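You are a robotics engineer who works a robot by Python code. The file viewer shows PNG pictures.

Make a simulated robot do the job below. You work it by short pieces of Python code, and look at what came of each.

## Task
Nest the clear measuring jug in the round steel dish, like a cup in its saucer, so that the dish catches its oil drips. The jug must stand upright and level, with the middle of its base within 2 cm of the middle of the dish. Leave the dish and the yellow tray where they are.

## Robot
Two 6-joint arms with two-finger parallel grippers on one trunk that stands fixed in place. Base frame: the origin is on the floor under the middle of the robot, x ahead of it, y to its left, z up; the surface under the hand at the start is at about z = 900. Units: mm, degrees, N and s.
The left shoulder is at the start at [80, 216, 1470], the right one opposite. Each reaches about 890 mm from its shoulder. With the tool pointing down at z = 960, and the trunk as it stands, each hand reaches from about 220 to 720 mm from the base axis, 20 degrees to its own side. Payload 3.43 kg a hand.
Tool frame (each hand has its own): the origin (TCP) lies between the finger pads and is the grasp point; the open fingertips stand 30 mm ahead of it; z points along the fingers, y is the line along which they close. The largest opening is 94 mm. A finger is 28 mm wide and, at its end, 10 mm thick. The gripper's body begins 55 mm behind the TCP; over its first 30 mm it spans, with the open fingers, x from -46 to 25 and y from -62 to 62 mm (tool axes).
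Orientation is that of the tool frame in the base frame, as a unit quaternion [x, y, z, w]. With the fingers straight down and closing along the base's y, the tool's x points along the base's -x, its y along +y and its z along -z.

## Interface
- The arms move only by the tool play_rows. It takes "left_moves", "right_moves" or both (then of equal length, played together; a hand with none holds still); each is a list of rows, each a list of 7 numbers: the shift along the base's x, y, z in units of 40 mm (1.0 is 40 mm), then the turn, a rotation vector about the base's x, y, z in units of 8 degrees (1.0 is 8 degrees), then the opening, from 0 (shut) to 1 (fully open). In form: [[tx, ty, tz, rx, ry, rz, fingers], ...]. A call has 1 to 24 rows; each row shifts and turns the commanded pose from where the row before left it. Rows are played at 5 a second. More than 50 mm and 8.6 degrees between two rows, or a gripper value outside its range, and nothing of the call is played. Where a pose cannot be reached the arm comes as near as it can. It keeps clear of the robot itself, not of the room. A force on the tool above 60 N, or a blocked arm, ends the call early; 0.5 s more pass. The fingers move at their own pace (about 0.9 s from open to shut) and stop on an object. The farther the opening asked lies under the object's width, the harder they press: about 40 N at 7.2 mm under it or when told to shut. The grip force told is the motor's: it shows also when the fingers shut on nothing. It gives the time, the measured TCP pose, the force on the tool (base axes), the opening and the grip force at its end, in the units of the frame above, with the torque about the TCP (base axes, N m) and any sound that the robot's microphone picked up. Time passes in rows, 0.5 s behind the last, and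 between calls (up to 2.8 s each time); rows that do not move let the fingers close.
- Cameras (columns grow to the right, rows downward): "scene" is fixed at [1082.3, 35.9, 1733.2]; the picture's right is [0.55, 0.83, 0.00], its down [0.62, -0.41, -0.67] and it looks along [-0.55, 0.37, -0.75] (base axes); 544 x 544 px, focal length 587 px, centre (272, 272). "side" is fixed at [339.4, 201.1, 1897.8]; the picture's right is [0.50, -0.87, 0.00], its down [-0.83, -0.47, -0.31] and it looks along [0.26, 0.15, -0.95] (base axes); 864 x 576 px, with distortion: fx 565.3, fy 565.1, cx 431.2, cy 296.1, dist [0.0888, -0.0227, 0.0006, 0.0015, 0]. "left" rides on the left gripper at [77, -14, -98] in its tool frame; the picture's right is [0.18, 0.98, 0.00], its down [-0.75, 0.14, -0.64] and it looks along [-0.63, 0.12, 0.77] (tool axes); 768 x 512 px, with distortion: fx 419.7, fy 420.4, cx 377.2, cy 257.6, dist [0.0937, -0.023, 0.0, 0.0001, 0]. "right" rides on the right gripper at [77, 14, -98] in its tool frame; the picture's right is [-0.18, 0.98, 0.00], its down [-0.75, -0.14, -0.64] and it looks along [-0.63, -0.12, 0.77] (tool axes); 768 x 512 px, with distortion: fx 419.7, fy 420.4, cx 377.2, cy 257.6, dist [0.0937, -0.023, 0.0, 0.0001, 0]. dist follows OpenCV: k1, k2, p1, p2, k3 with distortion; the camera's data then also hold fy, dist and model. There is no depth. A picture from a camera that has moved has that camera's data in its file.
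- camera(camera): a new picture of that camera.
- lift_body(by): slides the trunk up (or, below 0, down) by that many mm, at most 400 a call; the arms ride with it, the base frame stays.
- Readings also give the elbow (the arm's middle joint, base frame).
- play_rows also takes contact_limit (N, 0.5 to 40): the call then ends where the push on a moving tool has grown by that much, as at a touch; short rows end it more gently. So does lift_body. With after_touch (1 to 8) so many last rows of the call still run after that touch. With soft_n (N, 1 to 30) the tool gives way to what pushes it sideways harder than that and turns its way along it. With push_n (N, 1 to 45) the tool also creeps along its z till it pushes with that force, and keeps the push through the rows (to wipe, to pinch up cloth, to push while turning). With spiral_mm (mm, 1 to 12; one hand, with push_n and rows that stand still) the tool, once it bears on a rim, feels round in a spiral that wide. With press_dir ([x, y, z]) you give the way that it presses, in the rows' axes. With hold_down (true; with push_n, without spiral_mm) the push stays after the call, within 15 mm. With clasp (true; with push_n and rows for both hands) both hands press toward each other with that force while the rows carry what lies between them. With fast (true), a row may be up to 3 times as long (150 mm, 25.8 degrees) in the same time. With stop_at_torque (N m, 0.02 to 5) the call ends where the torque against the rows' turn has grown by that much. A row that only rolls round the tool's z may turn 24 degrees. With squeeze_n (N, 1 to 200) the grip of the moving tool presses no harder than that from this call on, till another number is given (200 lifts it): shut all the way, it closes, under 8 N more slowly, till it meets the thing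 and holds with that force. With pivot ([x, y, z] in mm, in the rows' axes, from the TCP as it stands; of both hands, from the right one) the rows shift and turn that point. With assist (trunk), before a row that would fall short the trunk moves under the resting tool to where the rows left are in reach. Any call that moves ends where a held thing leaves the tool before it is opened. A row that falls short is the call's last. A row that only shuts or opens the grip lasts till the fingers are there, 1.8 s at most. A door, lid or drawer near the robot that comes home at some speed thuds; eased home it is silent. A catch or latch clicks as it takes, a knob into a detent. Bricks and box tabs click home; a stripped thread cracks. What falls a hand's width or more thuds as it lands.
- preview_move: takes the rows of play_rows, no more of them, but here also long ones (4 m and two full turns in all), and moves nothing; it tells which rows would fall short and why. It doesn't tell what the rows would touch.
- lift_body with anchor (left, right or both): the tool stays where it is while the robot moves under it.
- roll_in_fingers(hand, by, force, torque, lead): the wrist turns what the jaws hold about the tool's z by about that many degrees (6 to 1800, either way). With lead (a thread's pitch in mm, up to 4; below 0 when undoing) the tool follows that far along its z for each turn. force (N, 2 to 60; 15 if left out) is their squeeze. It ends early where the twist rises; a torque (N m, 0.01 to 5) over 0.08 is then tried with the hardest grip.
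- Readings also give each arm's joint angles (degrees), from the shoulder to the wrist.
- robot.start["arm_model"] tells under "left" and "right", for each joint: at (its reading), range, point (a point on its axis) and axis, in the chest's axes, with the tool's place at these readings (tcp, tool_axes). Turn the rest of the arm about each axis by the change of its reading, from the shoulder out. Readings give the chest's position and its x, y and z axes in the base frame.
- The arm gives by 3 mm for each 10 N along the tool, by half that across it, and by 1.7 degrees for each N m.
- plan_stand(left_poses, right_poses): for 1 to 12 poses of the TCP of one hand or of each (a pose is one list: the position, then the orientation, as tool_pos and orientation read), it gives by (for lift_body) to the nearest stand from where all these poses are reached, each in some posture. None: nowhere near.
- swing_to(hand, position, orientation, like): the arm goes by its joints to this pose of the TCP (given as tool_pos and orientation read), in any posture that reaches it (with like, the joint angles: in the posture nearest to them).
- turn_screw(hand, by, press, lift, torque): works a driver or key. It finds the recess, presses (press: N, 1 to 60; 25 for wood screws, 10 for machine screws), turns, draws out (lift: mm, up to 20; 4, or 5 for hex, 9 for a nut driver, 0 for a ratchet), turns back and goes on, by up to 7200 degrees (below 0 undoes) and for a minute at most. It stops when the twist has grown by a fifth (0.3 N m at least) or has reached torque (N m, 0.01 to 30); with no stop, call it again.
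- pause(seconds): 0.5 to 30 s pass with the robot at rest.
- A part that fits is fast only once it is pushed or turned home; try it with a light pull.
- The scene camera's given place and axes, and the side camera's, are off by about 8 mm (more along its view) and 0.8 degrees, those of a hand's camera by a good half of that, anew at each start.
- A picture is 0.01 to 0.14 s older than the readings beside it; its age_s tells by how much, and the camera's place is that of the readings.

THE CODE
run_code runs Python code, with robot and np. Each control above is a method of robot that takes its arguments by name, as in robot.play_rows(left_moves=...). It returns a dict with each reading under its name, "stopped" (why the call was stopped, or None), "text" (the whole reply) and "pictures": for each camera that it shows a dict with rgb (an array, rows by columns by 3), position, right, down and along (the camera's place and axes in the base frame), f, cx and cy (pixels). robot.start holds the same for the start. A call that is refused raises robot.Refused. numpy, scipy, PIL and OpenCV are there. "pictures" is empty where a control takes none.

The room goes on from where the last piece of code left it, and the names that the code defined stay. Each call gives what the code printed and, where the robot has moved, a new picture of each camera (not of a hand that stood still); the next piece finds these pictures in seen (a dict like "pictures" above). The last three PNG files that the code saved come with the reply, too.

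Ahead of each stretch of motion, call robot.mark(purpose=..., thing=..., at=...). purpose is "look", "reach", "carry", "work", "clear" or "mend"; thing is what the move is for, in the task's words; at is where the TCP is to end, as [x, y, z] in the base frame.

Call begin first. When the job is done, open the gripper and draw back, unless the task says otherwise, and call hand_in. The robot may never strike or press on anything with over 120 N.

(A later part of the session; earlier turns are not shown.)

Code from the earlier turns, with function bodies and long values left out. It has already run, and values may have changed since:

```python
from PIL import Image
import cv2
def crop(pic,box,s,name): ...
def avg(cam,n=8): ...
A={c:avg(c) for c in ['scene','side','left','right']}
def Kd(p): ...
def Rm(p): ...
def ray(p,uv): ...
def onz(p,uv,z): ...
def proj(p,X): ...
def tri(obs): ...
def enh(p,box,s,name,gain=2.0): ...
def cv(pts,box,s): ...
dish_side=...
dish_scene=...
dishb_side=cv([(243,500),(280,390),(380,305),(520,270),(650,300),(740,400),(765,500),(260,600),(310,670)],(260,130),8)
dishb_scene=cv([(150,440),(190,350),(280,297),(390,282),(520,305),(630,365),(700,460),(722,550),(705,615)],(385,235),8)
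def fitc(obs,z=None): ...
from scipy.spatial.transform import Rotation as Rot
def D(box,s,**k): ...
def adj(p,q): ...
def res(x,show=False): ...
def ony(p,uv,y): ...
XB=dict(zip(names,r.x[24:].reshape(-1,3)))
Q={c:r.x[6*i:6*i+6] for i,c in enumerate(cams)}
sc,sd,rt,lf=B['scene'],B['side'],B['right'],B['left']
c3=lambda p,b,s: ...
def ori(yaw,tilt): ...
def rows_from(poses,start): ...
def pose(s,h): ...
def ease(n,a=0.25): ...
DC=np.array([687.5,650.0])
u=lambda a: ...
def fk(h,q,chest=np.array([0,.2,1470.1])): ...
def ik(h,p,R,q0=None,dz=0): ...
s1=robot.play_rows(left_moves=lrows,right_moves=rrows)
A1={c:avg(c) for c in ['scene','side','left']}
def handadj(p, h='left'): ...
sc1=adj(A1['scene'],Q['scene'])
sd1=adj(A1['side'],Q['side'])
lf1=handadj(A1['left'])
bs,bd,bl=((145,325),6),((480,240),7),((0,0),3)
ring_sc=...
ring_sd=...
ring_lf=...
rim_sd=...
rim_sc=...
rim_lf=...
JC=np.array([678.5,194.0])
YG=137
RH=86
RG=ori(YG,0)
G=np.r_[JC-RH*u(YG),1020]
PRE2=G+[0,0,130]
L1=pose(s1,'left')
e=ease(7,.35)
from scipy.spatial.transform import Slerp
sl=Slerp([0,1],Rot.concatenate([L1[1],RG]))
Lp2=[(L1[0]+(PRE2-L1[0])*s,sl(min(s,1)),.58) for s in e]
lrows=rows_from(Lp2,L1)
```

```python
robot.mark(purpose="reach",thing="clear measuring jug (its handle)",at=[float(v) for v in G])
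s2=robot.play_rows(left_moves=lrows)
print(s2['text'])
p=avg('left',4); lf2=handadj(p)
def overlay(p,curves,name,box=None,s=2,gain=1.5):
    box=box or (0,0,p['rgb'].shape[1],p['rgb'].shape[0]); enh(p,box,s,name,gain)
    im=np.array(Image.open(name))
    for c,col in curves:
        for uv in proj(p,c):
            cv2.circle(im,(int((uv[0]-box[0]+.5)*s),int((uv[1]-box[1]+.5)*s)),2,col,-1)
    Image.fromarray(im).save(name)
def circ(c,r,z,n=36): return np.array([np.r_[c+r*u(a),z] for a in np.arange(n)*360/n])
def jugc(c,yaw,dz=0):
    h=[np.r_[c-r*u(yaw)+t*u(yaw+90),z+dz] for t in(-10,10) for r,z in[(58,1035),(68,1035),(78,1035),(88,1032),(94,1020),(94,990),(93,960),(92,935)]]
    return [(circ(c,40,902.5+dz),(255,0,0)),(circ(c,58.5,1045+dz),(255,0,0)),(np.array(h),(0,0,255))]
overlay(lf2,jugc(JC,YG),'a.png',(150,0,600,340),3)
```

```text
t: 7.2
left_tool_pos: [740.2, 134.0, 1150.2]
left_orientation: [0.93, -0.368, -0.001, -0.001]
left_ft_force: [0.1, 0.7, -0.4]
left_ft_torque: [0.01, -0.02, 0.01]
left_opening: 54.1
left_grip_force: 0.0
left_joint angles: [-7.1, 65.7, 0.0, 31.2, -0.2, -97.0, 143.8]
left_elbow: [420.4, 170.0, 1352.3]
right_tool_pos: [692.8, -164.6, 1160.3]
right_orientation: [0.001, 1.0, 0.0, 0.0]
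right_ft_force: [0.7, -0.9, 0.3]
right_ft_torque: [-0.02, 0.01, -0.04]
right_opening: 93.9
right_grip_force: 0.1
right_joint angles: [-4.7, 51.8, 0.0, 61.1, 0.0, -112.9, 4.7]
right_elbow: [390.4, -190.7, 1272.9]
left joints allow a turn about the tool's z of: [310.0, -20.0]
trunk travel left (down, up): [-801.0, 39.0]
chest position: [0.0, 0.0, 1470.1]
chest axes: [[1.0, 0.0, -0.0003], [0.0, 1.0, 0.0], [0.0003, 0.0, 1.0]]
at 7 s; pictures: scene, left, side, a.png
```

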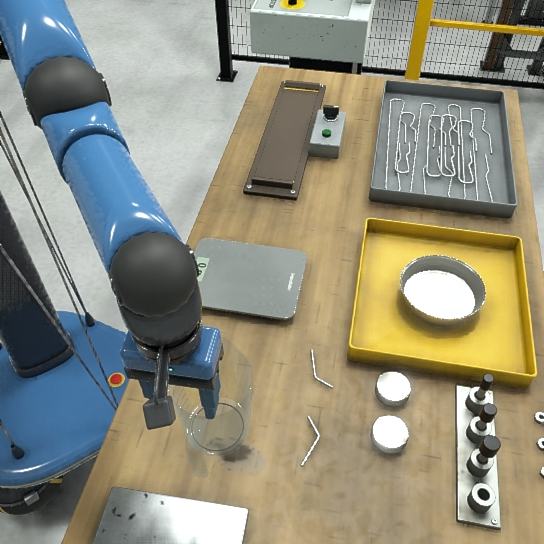

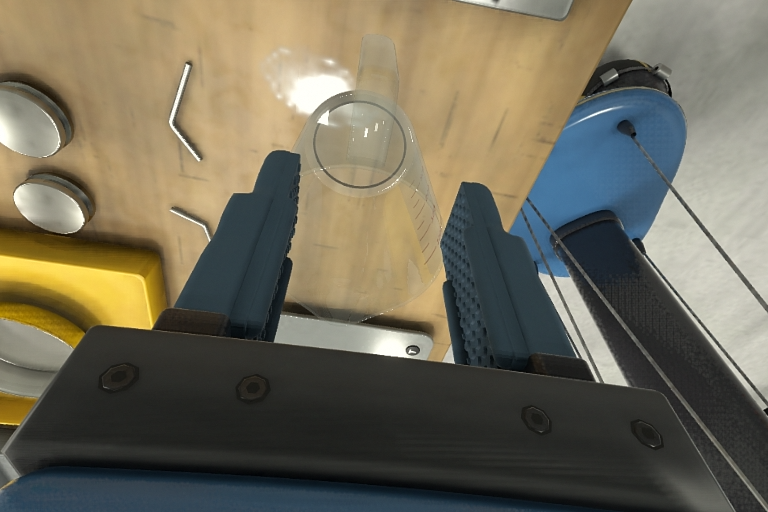

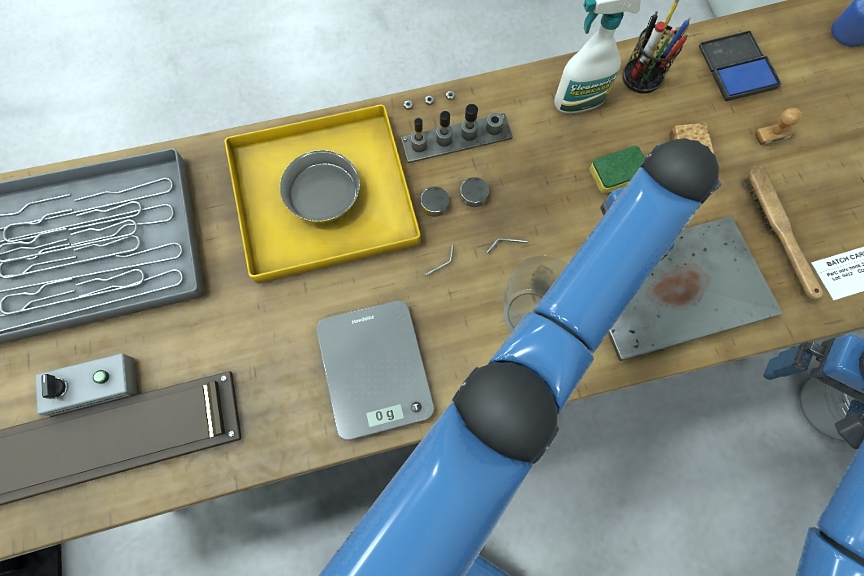

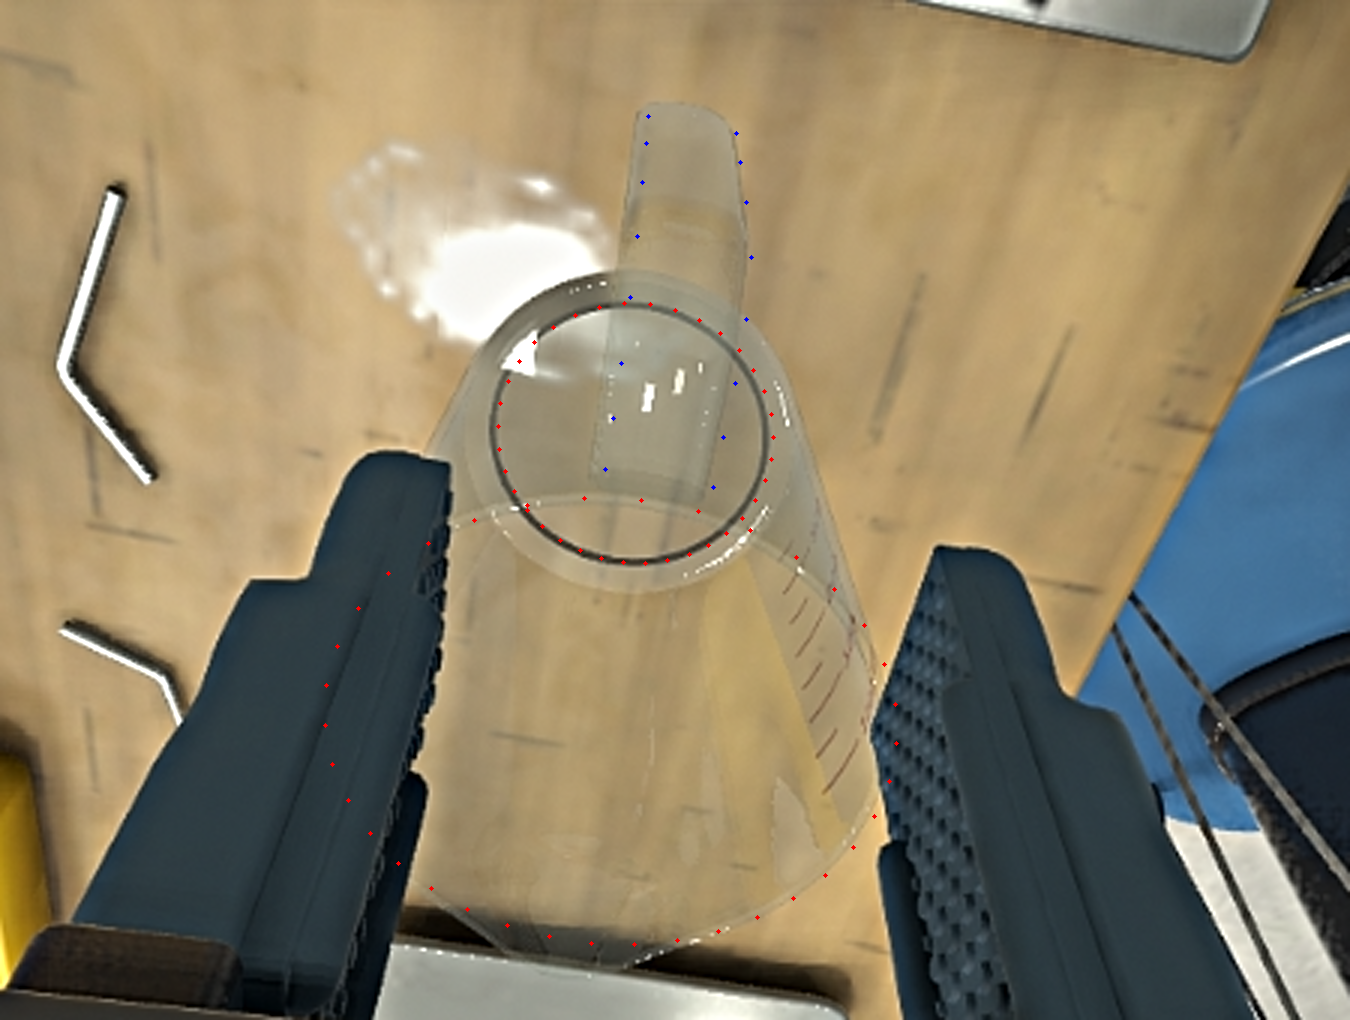

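```python
s3=robot.lift_body(by=-130)
print(s3['text'])
p=avg('left',3); lf3=handadj(p)
overlay(lf3,jugc(JC,YG),'a.png',(150,0,600,380),2.5 if False else 3)
```

```text
t: 9.3
left_tool_pos: [742.0, 133.8, 1020.1]
left_orientation: [0.93, -0.368, -0.001, -0.001]
left_ft_force: [0.2, 0.7, -0.3]
left_ft_torque: [-0.03, 0.01, 0.02]
left_opening: 54.1
left_grip_force: 0.0
left_joint angles: [-7.2, 65.7, 0.0, 31.5, -0.2, -97.3, 143.9]
left_elbow: [420.8, 172.7, 1220.3]
right_tool_pos: [691.8, -163.8, 1030.1]
right_orientation: [0.001, 1.0, 0.0, 0.0]
right_ft_force: [0.1, -0.6, -0.4]
right_ft_torque: [0.02, -0.01, -0.01]
right_opening: 93.9
right_grip_force: 0.0
right_joint angles: [-4.7, 51.9, 0.0, 61.3, 0.0, -113.2, 4.8]
right_elbow: [386.7, -192.2, 1141.4]
trunk travel left (down, up): [-671.0, 169.0]
chest position: [-0.5, -0.1, 1338.7]
chest axes: [[1.0, 0.0, 0.0], [0.0, 1.0, 0.0], [0.0, 0.0, 1.0]]
at 9 s; pictures: scene, right, left, side, a.png
```

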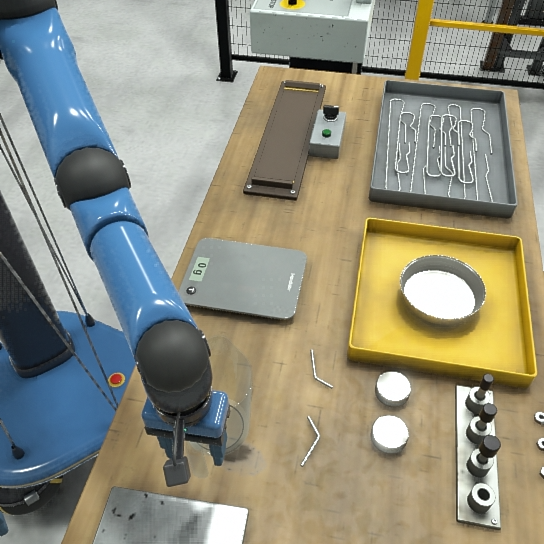

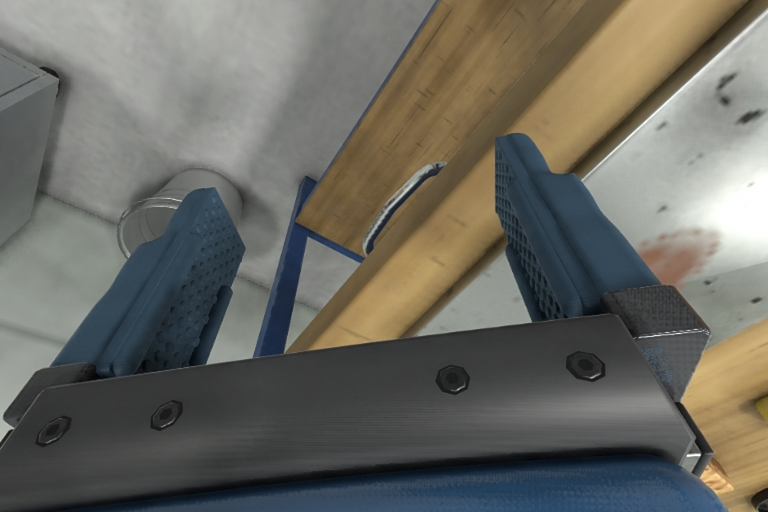

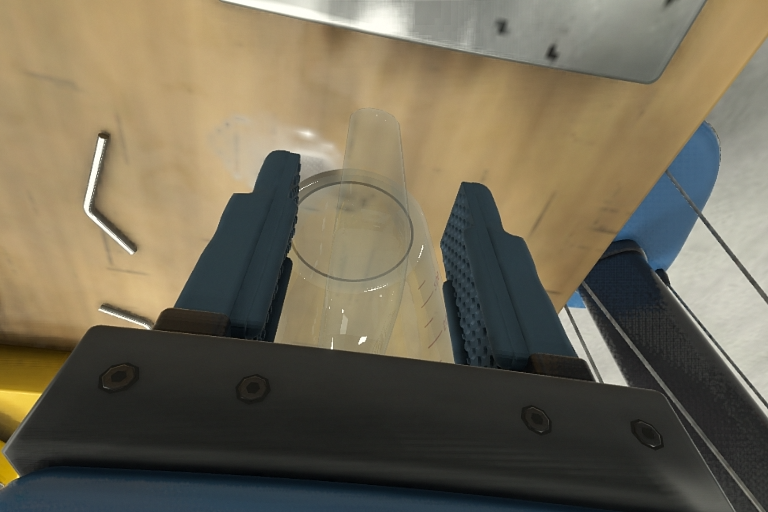

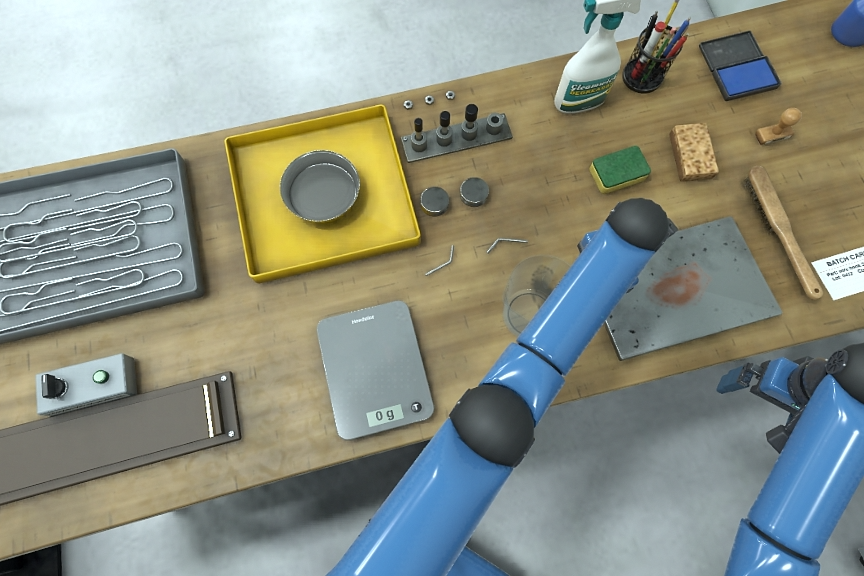

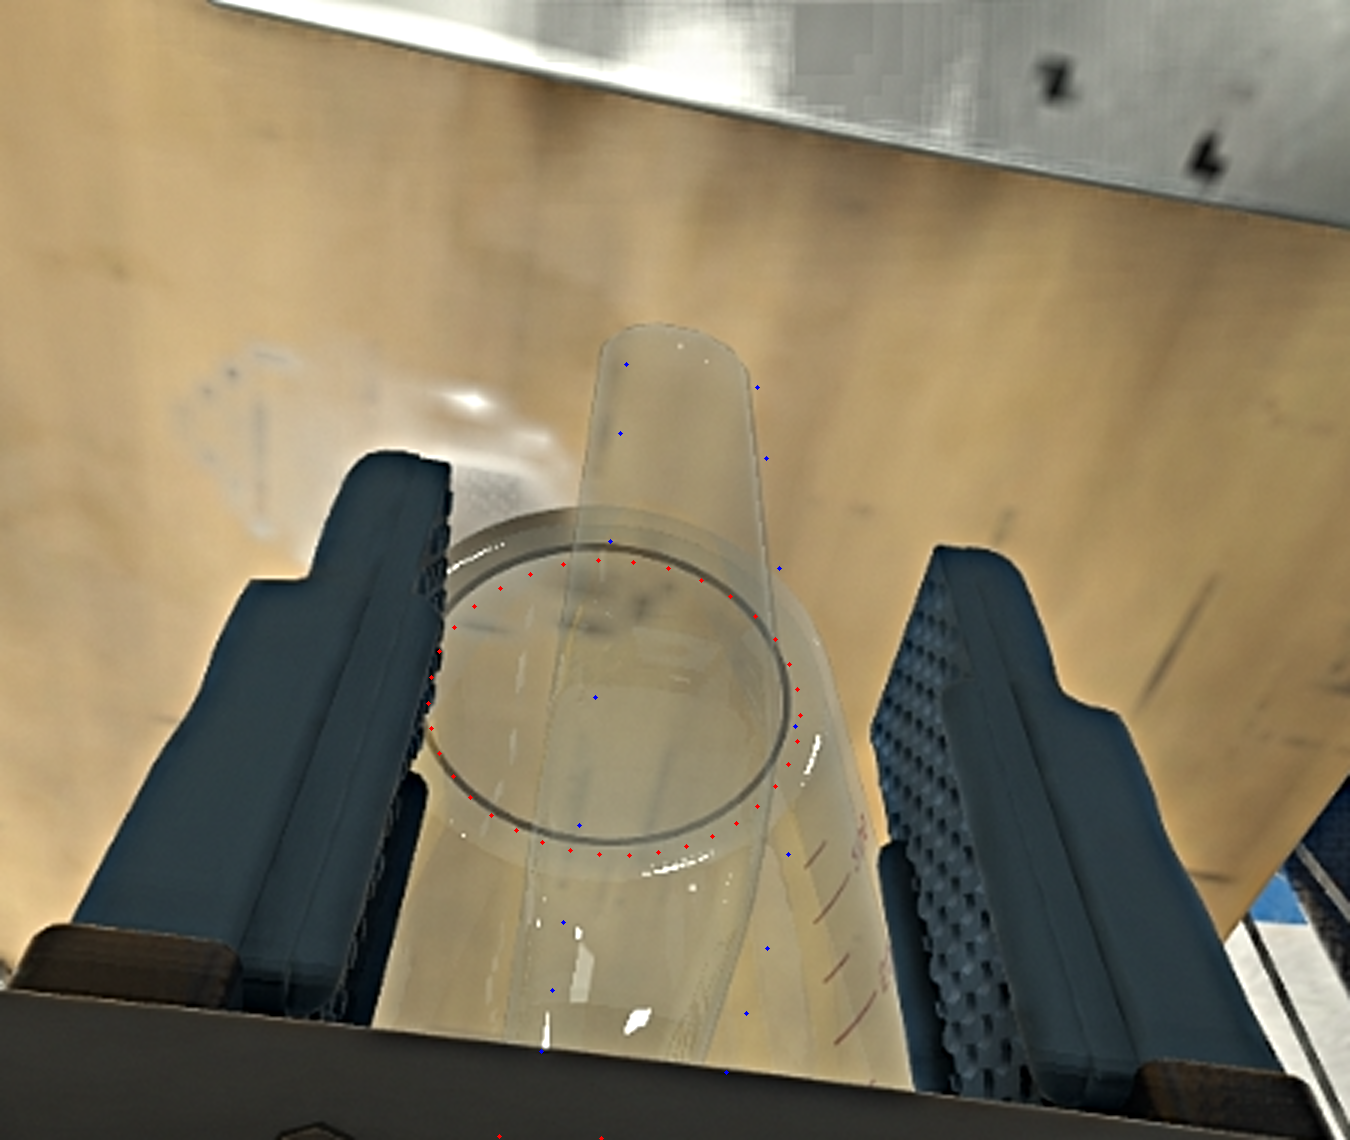

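```python
print('pin tops',tri([(sc1,(487,378)),(sd1,(418,121))])[0].round(), tri([(sc1,(490,410)),(sd1,(445,115))])[0].round())
f0=robot.camera(camera='left')
s4=robot.play_rows(left_moves=[[0,0,0,0,0,0,0]])
print(s4['left_opening'],s4['left_grip_force'],s4['left_ft_force'],s4['left_tool_pos'],s4['stopped'])
held0=avg('left',3)
if 12<s4['left_opening']<30:
    L4=pose(s4,'left'); UP=L4[0]+[-4,0,70]
    robot.mark(purpose="carry",thing="clear measuring jug",at=[float(v) for v in np.r_[DC-RH*u(36),1025]])
    s5=robot.play_rows(left_moves=rows_from([(L4[0]+(UP-L4[0])*s,L4[1],0) for s in ease(6,.35)],L4))
    print(s5['text'])
    held1=avg('left',3)
    Image.fromarray(np.hstack([held0['rgb'][60:380,230:510],held1['rgb'][60:380,230:510]])).resize((1400,800),Image.BICUBIC).save('a.png')
```

```text
pin tops [875. 545. 989.] [913. 510. 988.]
25.7 40.1 [0.7, -0.7, 0.4] [740.4, 133.3, 1020.4] None
t: 11.9
left_tool_pos: [737.2, 133.1, 1088.9]
left_orientation: [0.929, -0.369, 0.002, 0.0]
left_ft_force: [0.3, 0.1, -1.4]
left_ft_torque: [-0.09, -0.09, -0.02]
left_opening: 25.7
left_grip_force: 40.3
left_joint angles: [-7.2, 66.9, 0.0, 41.4, 0.0, -108.0, 143.9]
left_elbow: [426.5, 172.3, 1230.2]
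right_tool_pos: [693.3, -165.2, 1028.9]
right_orientation: [0.001, 1.0, 0.0, 0.0]
right_ft_force: [-0.6, 0.6, -0.6]
right_ft_torque: [0.0, 0.02, -0.04]
right_opening: 93.9
right_grip_force: 0.0
right_joint angles: [-4.7, 51.9, 0.0, 61.1, 0.0, -113.1, 4.7]
right_elbow: [386.7, -192.2, 1141.4]
left joints allow a turn about the tool's z of: [310.0, -20.0]
trunk travel left (down, up): [-671.0, 169.0]
chest position: [-0.9, -0.0, 1337.6]
chest axes: [[1.0, 0.0, -0.0005], [0.0, 1.0, 0.0], [0.0005, 0.0, 1.0]]
at 12 s; pictures: scene, left, side, a.png
```

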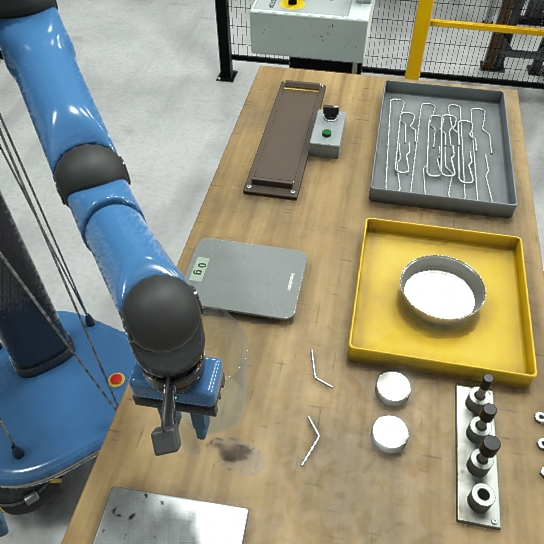

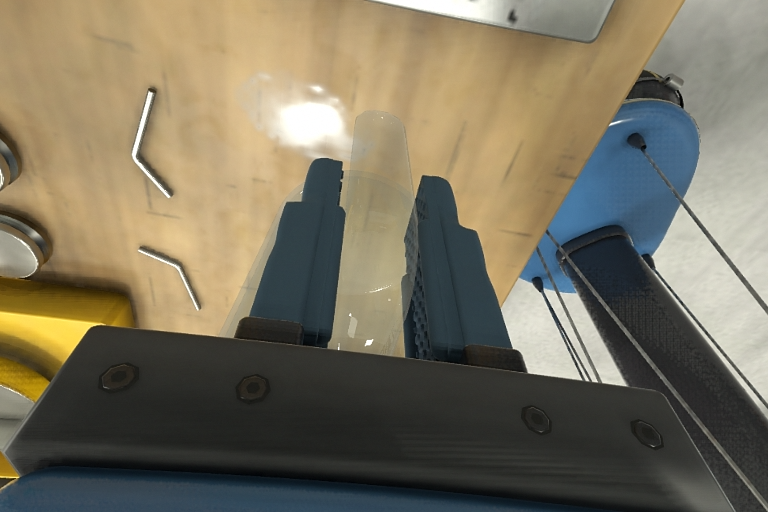

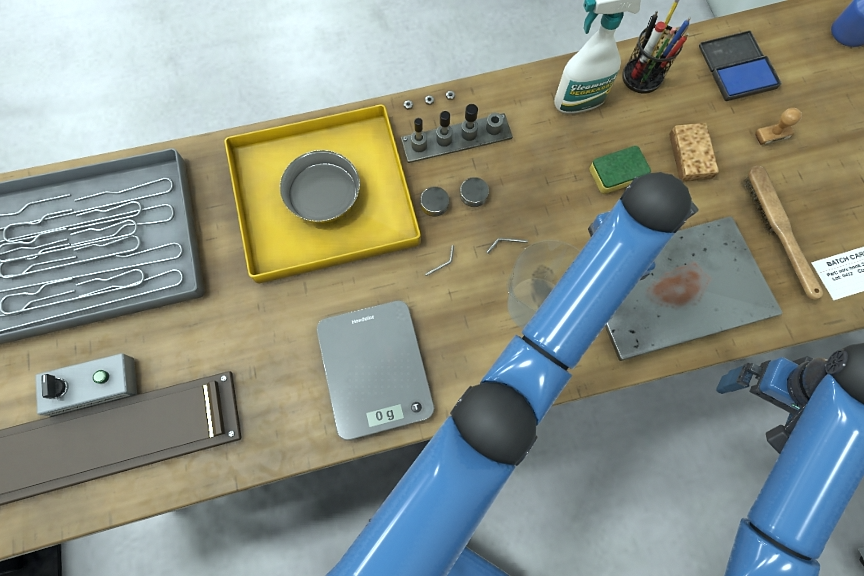

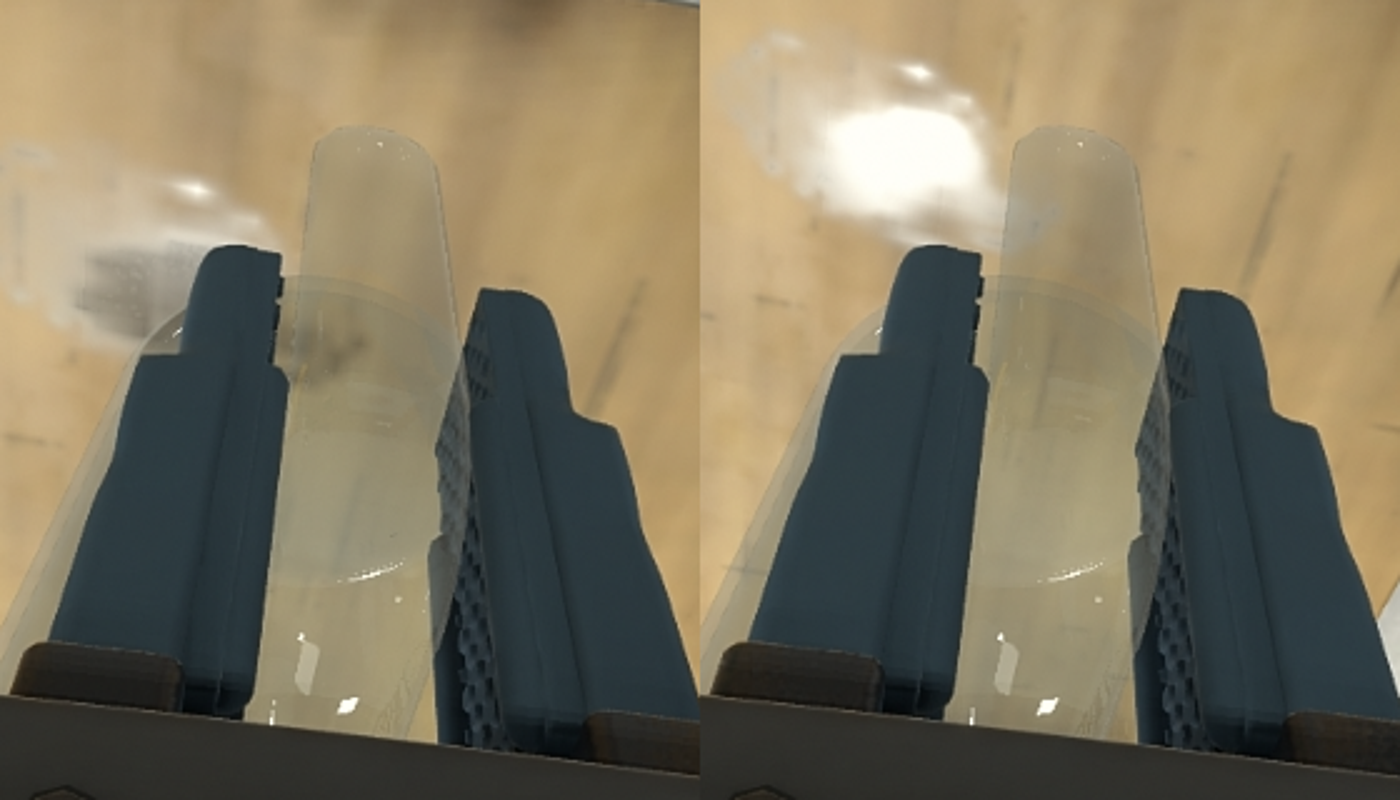

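```python
L5=pose(s5,'left'); SHL=np.array([79.0,215.5]); YP=36
END=np.r_[DC-86.5*u(YP),1086]
def pol(p): d=p[:2]-SHL; return np.linalg.norm(d),np.degrees(np.arctan2(d[1],d[0]))
(ra,aa),(rb,ab)=pol(L5[0]),pol(END)
e=ease(18,.25)
Lc=[(np.r_[SHL+(ra+(rb-ra)*s)*u(aa+(ab-aa)*s),L5[0][2]+(END[2]-L5[0][2])*s],ori(YG+(YP-YG)*s,0),0) for s in e]
crows=rows_from(Lc,L5)
print(np.abs(np.array(crows)).max(0),max(p[0]+86*u(YG+(YP-YG)*s)[0] for (p,_,_),s in zip(Lc,e)))
pv=robot.preview_move(left_moves=crows)['text']; print(pv)
if pv.startswith('every'):
    s6=robot.play_rows(left_moves=crows); print(s6['text'])
    A6={c:avg(c,5) for c in ['scene','side','left']}
    sc6=adj(A6['scene'],Q['scene']); sd6=adj(A6['side'],Q['side']); lf6=handadj(A6['left'])
    dz=s6['left_tool_pos'][2]-1020.4; jc=np.array(s6['left_tool_pos'][:2])+86.5*u(YP)
    cur=jugc(jc,YP,dz)+[(circ(DC,74,947.3),(0,255,0))]
    overlay(sc6,cur,'a.png',(370,140,520,340),5,2); overlay(sd6,cur,'b.png',(230,100,390,260),6,2); overlay(lf6,cur,'c.png',(150,0,600,380),3)
```

```text
[0.38875355 0.83481032 0.0049134  0.01091856 0.02649876 0.85560994
 0.        ] 727.4608788109059
every row is in reach
t: 16.8
left_tool_pos: [614.3, 599.3, 1087.3]
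left_orientation: [-0.312, 0.95, 0.0, 0.001]
left_ft_force: [-0.2, -0.5, -1.8]
left_ft_torque: [-0.08, 0.12, 0.0]
left_opening: 25.6
left_grip_force: 39.6
left_joint angles: [35.7, 65.4, 0.0, 44.2, 0.0, -109.3, 0.6]
left_elbow: [359.7, 418.8, 1222.7]
right_tool_pos: [693.3, -165.0, 1028.8]
right_orientation: [0.001, 1.0, 0.0, 0.0]
right_ft_force: [-1.1, 0.2, 0.0]
right_ft_torque: [-0.01, -0.01, -0.02]
right_opening: 93.9
right_grip_force: 0.1
right_joint angles: [-4.7, 51.9, 0.0, 61.1, 0.0, -113.0, 4.7]
right_elbow: [386.7, -192.2, 1141.4]
left joints allow a turn about the tool's z of: [170.0, -170.0]
trunk travel left (down, up): [-671.0, 169.0]
chest position: [-0.9, 0.3, 1337.6]
chest axes: [[1.0, 0.0, -0.0006], [0.0, 1.0, -0.0002], [0.0006, 0.0002, 1.0]]
at 17 s; pictures: scene, left, side, a.png, b.png, c.png
```

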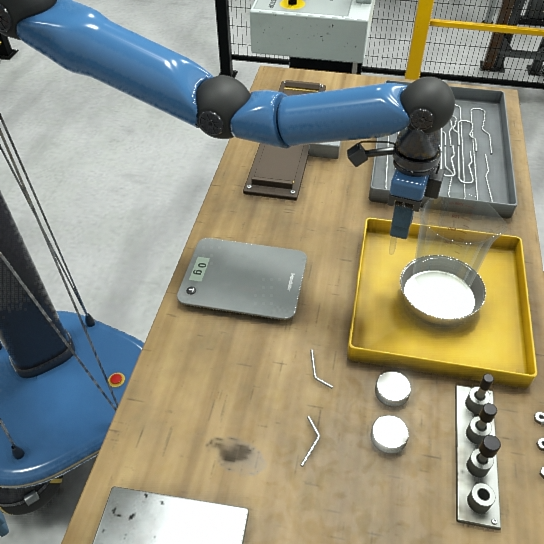

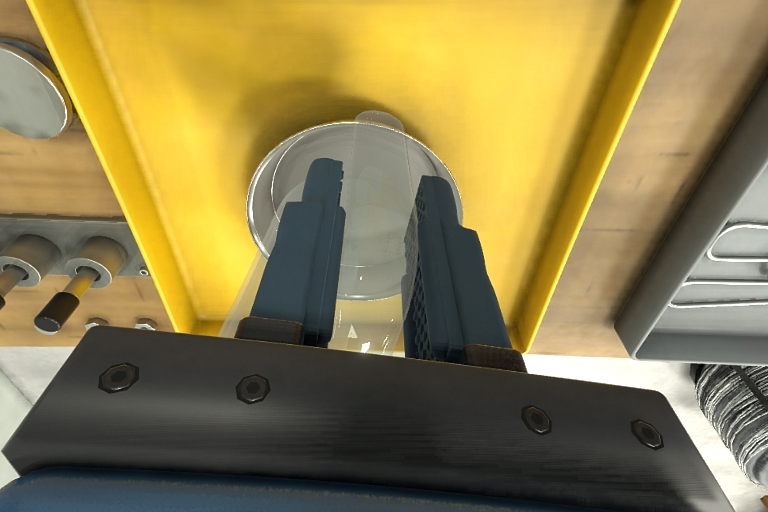

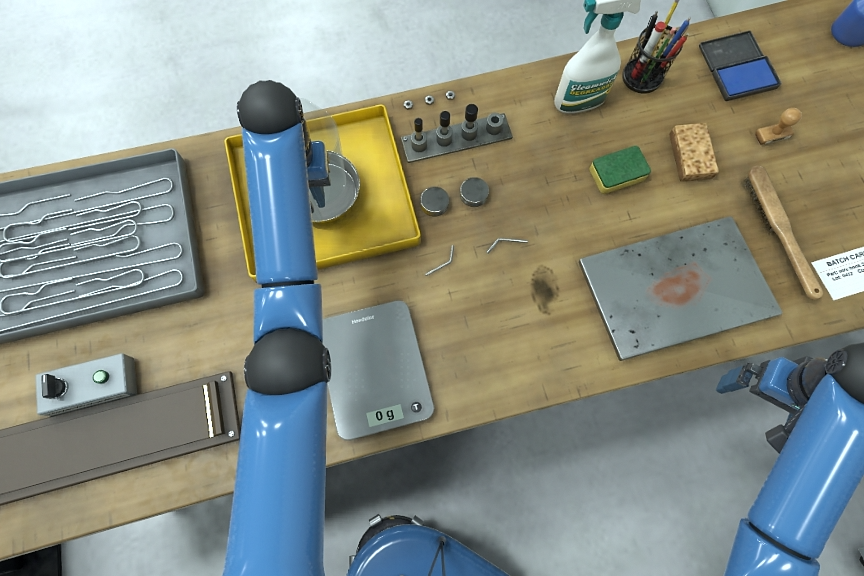

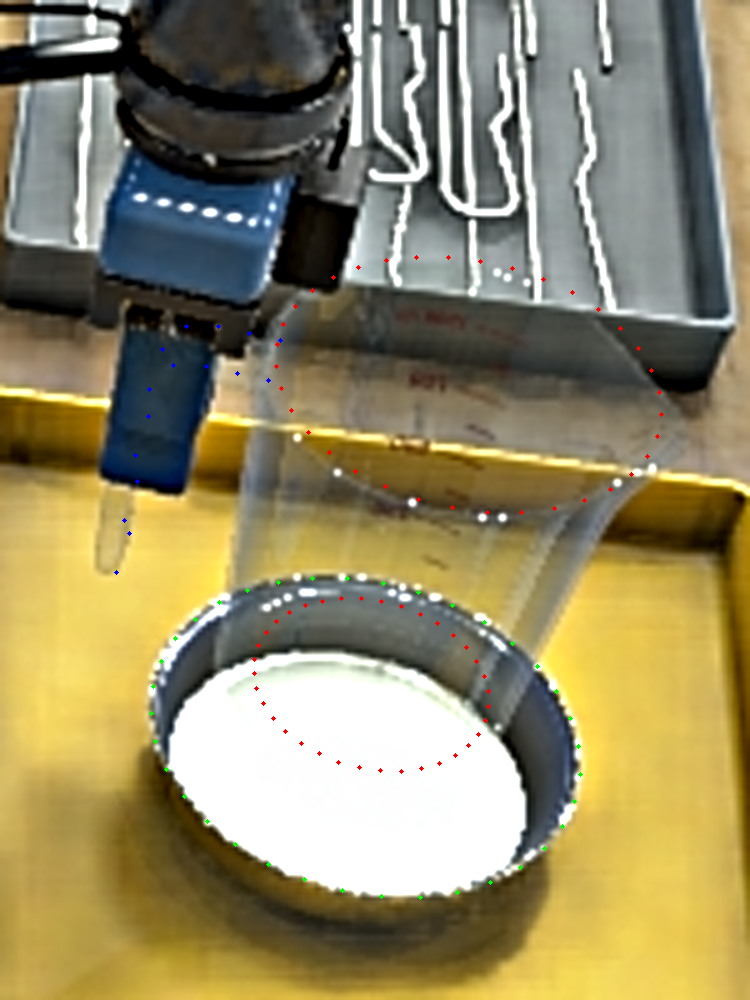

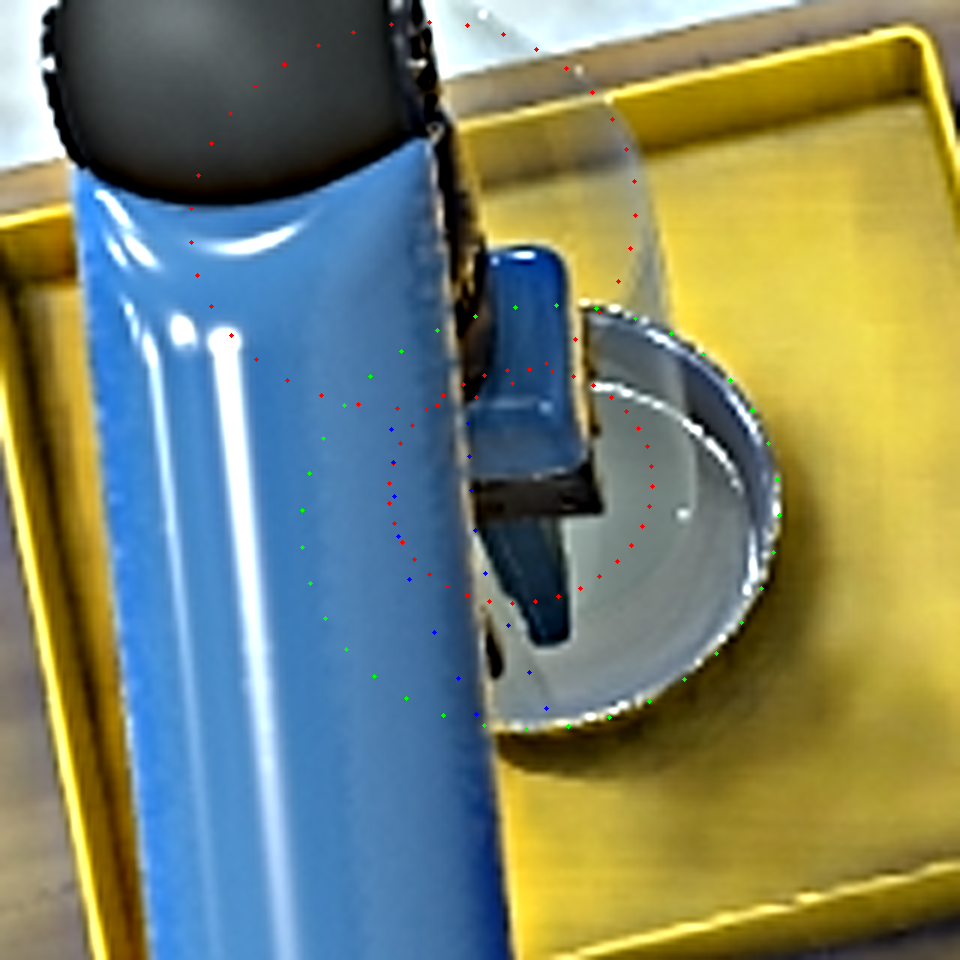

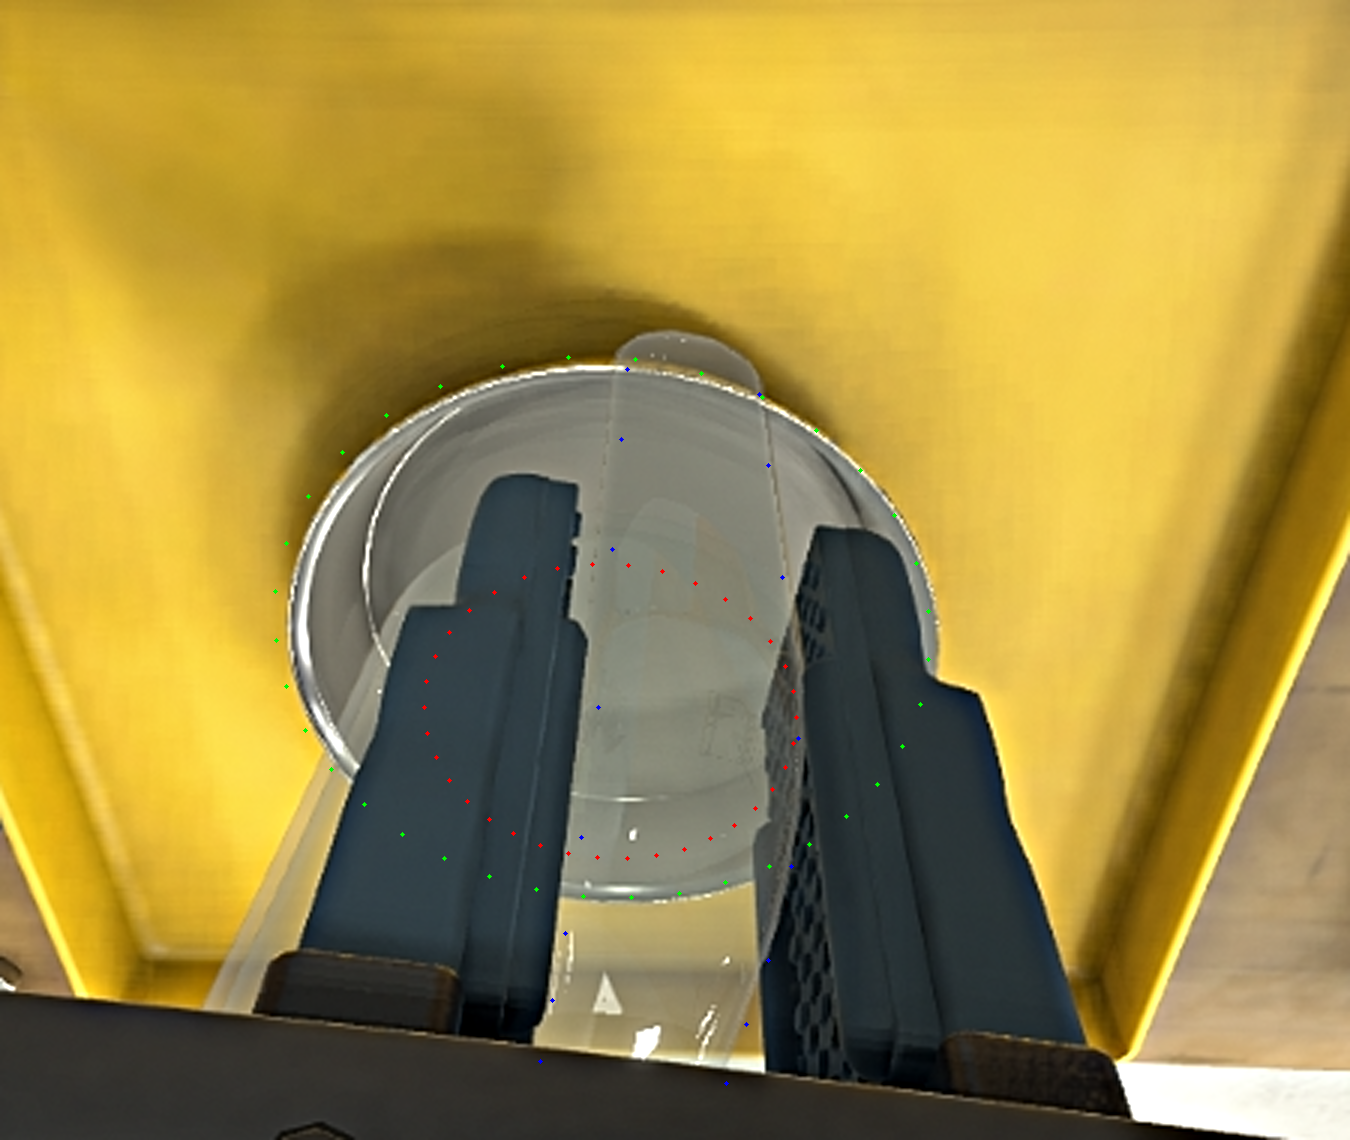

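```python
b=((150,0),3)
dr_lf=cv([(288,620),(305,535),(360,455),(450,395),(560,366),(680,370),(790,408),(870,475),(925,565),(940,650),(305,720),(345,775),(640,900),(720,893)],*b)
db_lf=cv([(365,570),(383,492),(420,440),(460,408),(372,625),(386,662),(620,798),(690,797),(860,512),(822,452)],*b)
print('rim',fitc([(sc,dish_scene),(sd,dish_side),(lf6,dr_lf)]),fitc([(lf6,dr_lf)],947))
print('floor',fitc([(sc,dishb_scene),(sd,dishb_side),(lf6,db_lf)]))
for z in (905,912,920): print(z,fitc([(lf6,db_lf)],z),fitc([(sc,dishb_scene)],z),fitc([(sd,dishb_side)],z))
print('tray floor corner',tri([(lf6,cv([(152,955)],*b)[0]),(sd,cv([(543,83)],(200,90),3)[0])]))
```

```text
rim (array([687.3, 651.6,  74.2, 946.4]), np.float64(1.09)) (array([686.9, 653. ,  74.3, 950. ]), np.float64(0.45))
floor (array([687.1, 651.3,  62.3, 919. ]), np.float64(1.23))
905 (array([693.4, 659.1,  66.1, 950. ]), np.float64(0.45)) (array([680.5, 659.9,  64.5, 950. ]), np.float64(0.49)) (array([693.1, 656.9,  63.3, 950. ]), np.float64(0.42))
912 (array([690. , 656.1,  64.4, 950. ]), np.float64(0.44)) (array([683.9, 654.6,  63.9, 950. ]), np.float64(0.48)) (array([690.6, 653.7,  62.9, 950. ]), np.float64(0.42))
920 (array([686.1, 652.7,  62.5, 950. ]), np.float64(0.42)) (array([687.8, 648.6,  63.3, 950. ]), np.float64(0.48)) (array([687.7, 650. ,  62.4, 950. ]), np.float64(0.41))
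tray floor corner (array([890.07361401, 645.6576487 , 912.28668014]), [array([-0.3, -0.2]), array([-0.1, -0.1])])
at 17 s; pictures: none, as the robot has not moved
```

```python
L6=pose(s6,'left'); DC=np.array([687.2,651.5])
TXY=DC-86*u(36.3)
robot.mark(purpose="carry",thing="clear measuring jug into the round steel dish",at=[float(TXY[0]),float(TXY[1]),1036.0])
ps=[(np.r_[L6[0][:2]+(TXY-L6[0][:2])*min(1,k/3),z],L6[1],0) for k,z in enumerate([1078,1067,1056,1048,1043],1)]
ps+=[(np.r_[TXY,z],L6[1],0) for z in np.arange(1041,1026,-1.4)]
s7=robot.play_rows(left_moves=rows_from(ps,L6),contact_limit=2.5)
print(s7['text'])
```

```text
t: 20.3
left_tool_pos: [619.8, 601.5, 1038.2]
left_orientation: [-0.312, 0.95, 0.001, 0.002]
left_ft_force: [-0.1, -0.5, -1.3]
left_ft_torque: [0.02, 0.06, 0.01]
left_opening: 25.7
left_grip_force: 40.3
left_joint angles: [35.5, 64.6, 0.0, 36.9, -0.1, -101.2, 0.8]
left_elbow: [359.3, 416.5, 1214.2]
right_tool_pos: [693.2, -165.0, 1028.8]
right_orientation: [0.001, 1.0, 0.0, 0.0]
right_ft_force: [0.3, 0.5, 0.3]
right_ft_torque: [0.0, -0.01, -0.03]
right_opening: 93.9
right_grip_force: 0.0
right_joint angles: [-4.7, 51.9, 0.0, 61.1, 0.0, -113.0, 4.7]
right_elbow: [386.7, -192.2, 1141.4]
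left joints allow a turn about the tool's z of: [170.0, -170.0]
trunk travel left (down, up): [-670.0, 170.0]
chest position: [-1.0, 0.3, 1337.5]
chest axes: [[1.0, 0.0, -0.0005], [0.0, 1.0, -0.0002], [0.0005, 0.0002, 1.0]]
stopped in row 11 (left hand): the force on the tool changed by as much as was asked; the commanded pose now lies on the row's line, as far along as the tool got
at 20 s; pictures: scene, left, side
```

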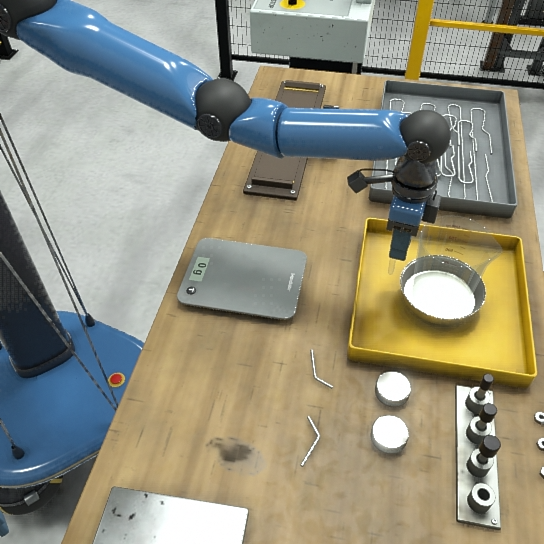

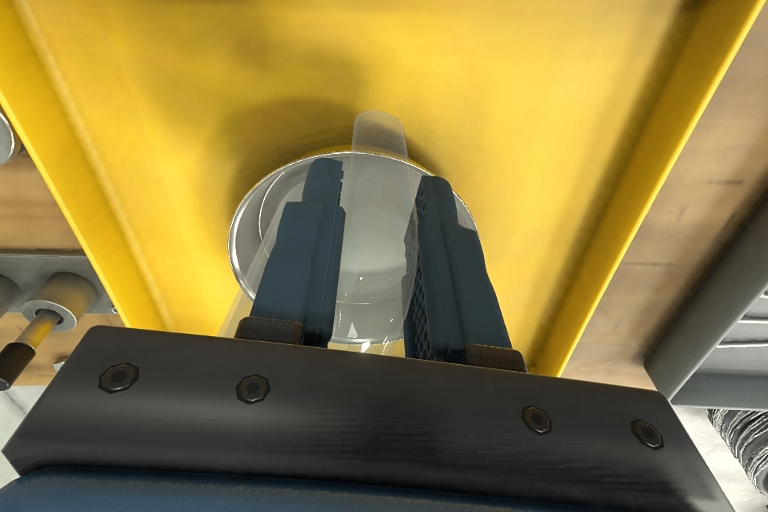

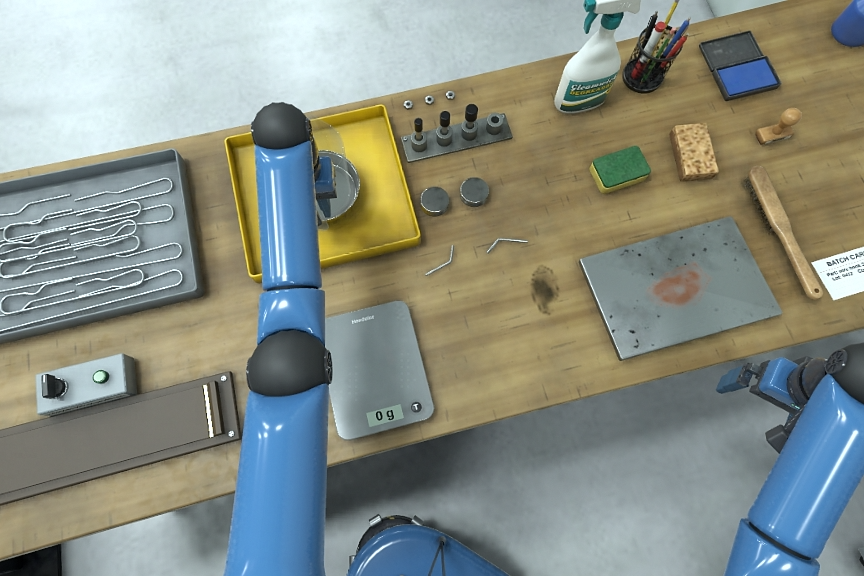

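```python
p=s7['left_tool_pos']
robot.mark(purpose="clear",thing="clear measuring jug",at=[p[0],p[1],p[2]+130])
s8=robot.play_rows(left_moves=[[0,0,0,0,0,0,0.7]])
print(s8['left_opening'],s8['left_ft_force'],s8['left_tool_pos'],s8['stopped'])
if s8['left_opening']>55:
    s9=robot.lift_body(by=130); print(s9['text'])
    A9={c:avg(c,6) for c in ['scene','side','left']}
    sc9=adj(A9['scene'],Q['scene']); sd9=adj(A9['side'],Q['side']); lf9=handadj(A9['left'])
    enh(sc9,(370,190,520,340),6,'a.png',2); enh(sd9,(250,100,390,240),6,'b.png',2); enh(lf9,(200,0,520,340),3,'c.png',1.8)
```

```text
65.7 [0.8, -0.2, 0.5] [620.0, 601.0, 1038.1] None
t: 23.3
left_tool_pos: [621.5, 600.6, 1167.4]
left_orientation: [-0.312, 0.95, 0.001, 0.002]
left_ft_force: [0.5, -0.4, 0.3]
left_ft_torque: [-0.01, -0.01, 0.0]
left_opening: 65.7
left_grip_force: 0.1
left_joint angles: [35.4, 64.8, 0.0, 36.5, -0.1, -101.0, 0.9]
left_elbow: [360.8, 413.0, 1348.8]
right_tool_pos: [693.6, -164.8, 1158.4]
right_orientation: [0.001, 1.0, 0.0, 0.0]
right_ft_force: [-0.1, 0.5, 0.5]
right_ft_torque: [0.0, 0.02, 0.03]
right_opening: 93.9
right_grip_force: 0.1
right_joint angles: [-4.7, 51.9, 0.0, 61.2, 0.0, -113.1, 4.7]
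right_elbow: [386.8, -190.6, 1270.8]
trunk travel left (down, up): [-800.0, 40.0]
chest position: [0.5, 0.3, 1467.1]
chest axes: [[1.0, 0.0, -0.0006], [0.0, 1.0, -0.0002], [0.0006, 0.0002, 1.0]]
at 23 s; pictures: scene, right, left, side, a.png, b.png, c.png
```

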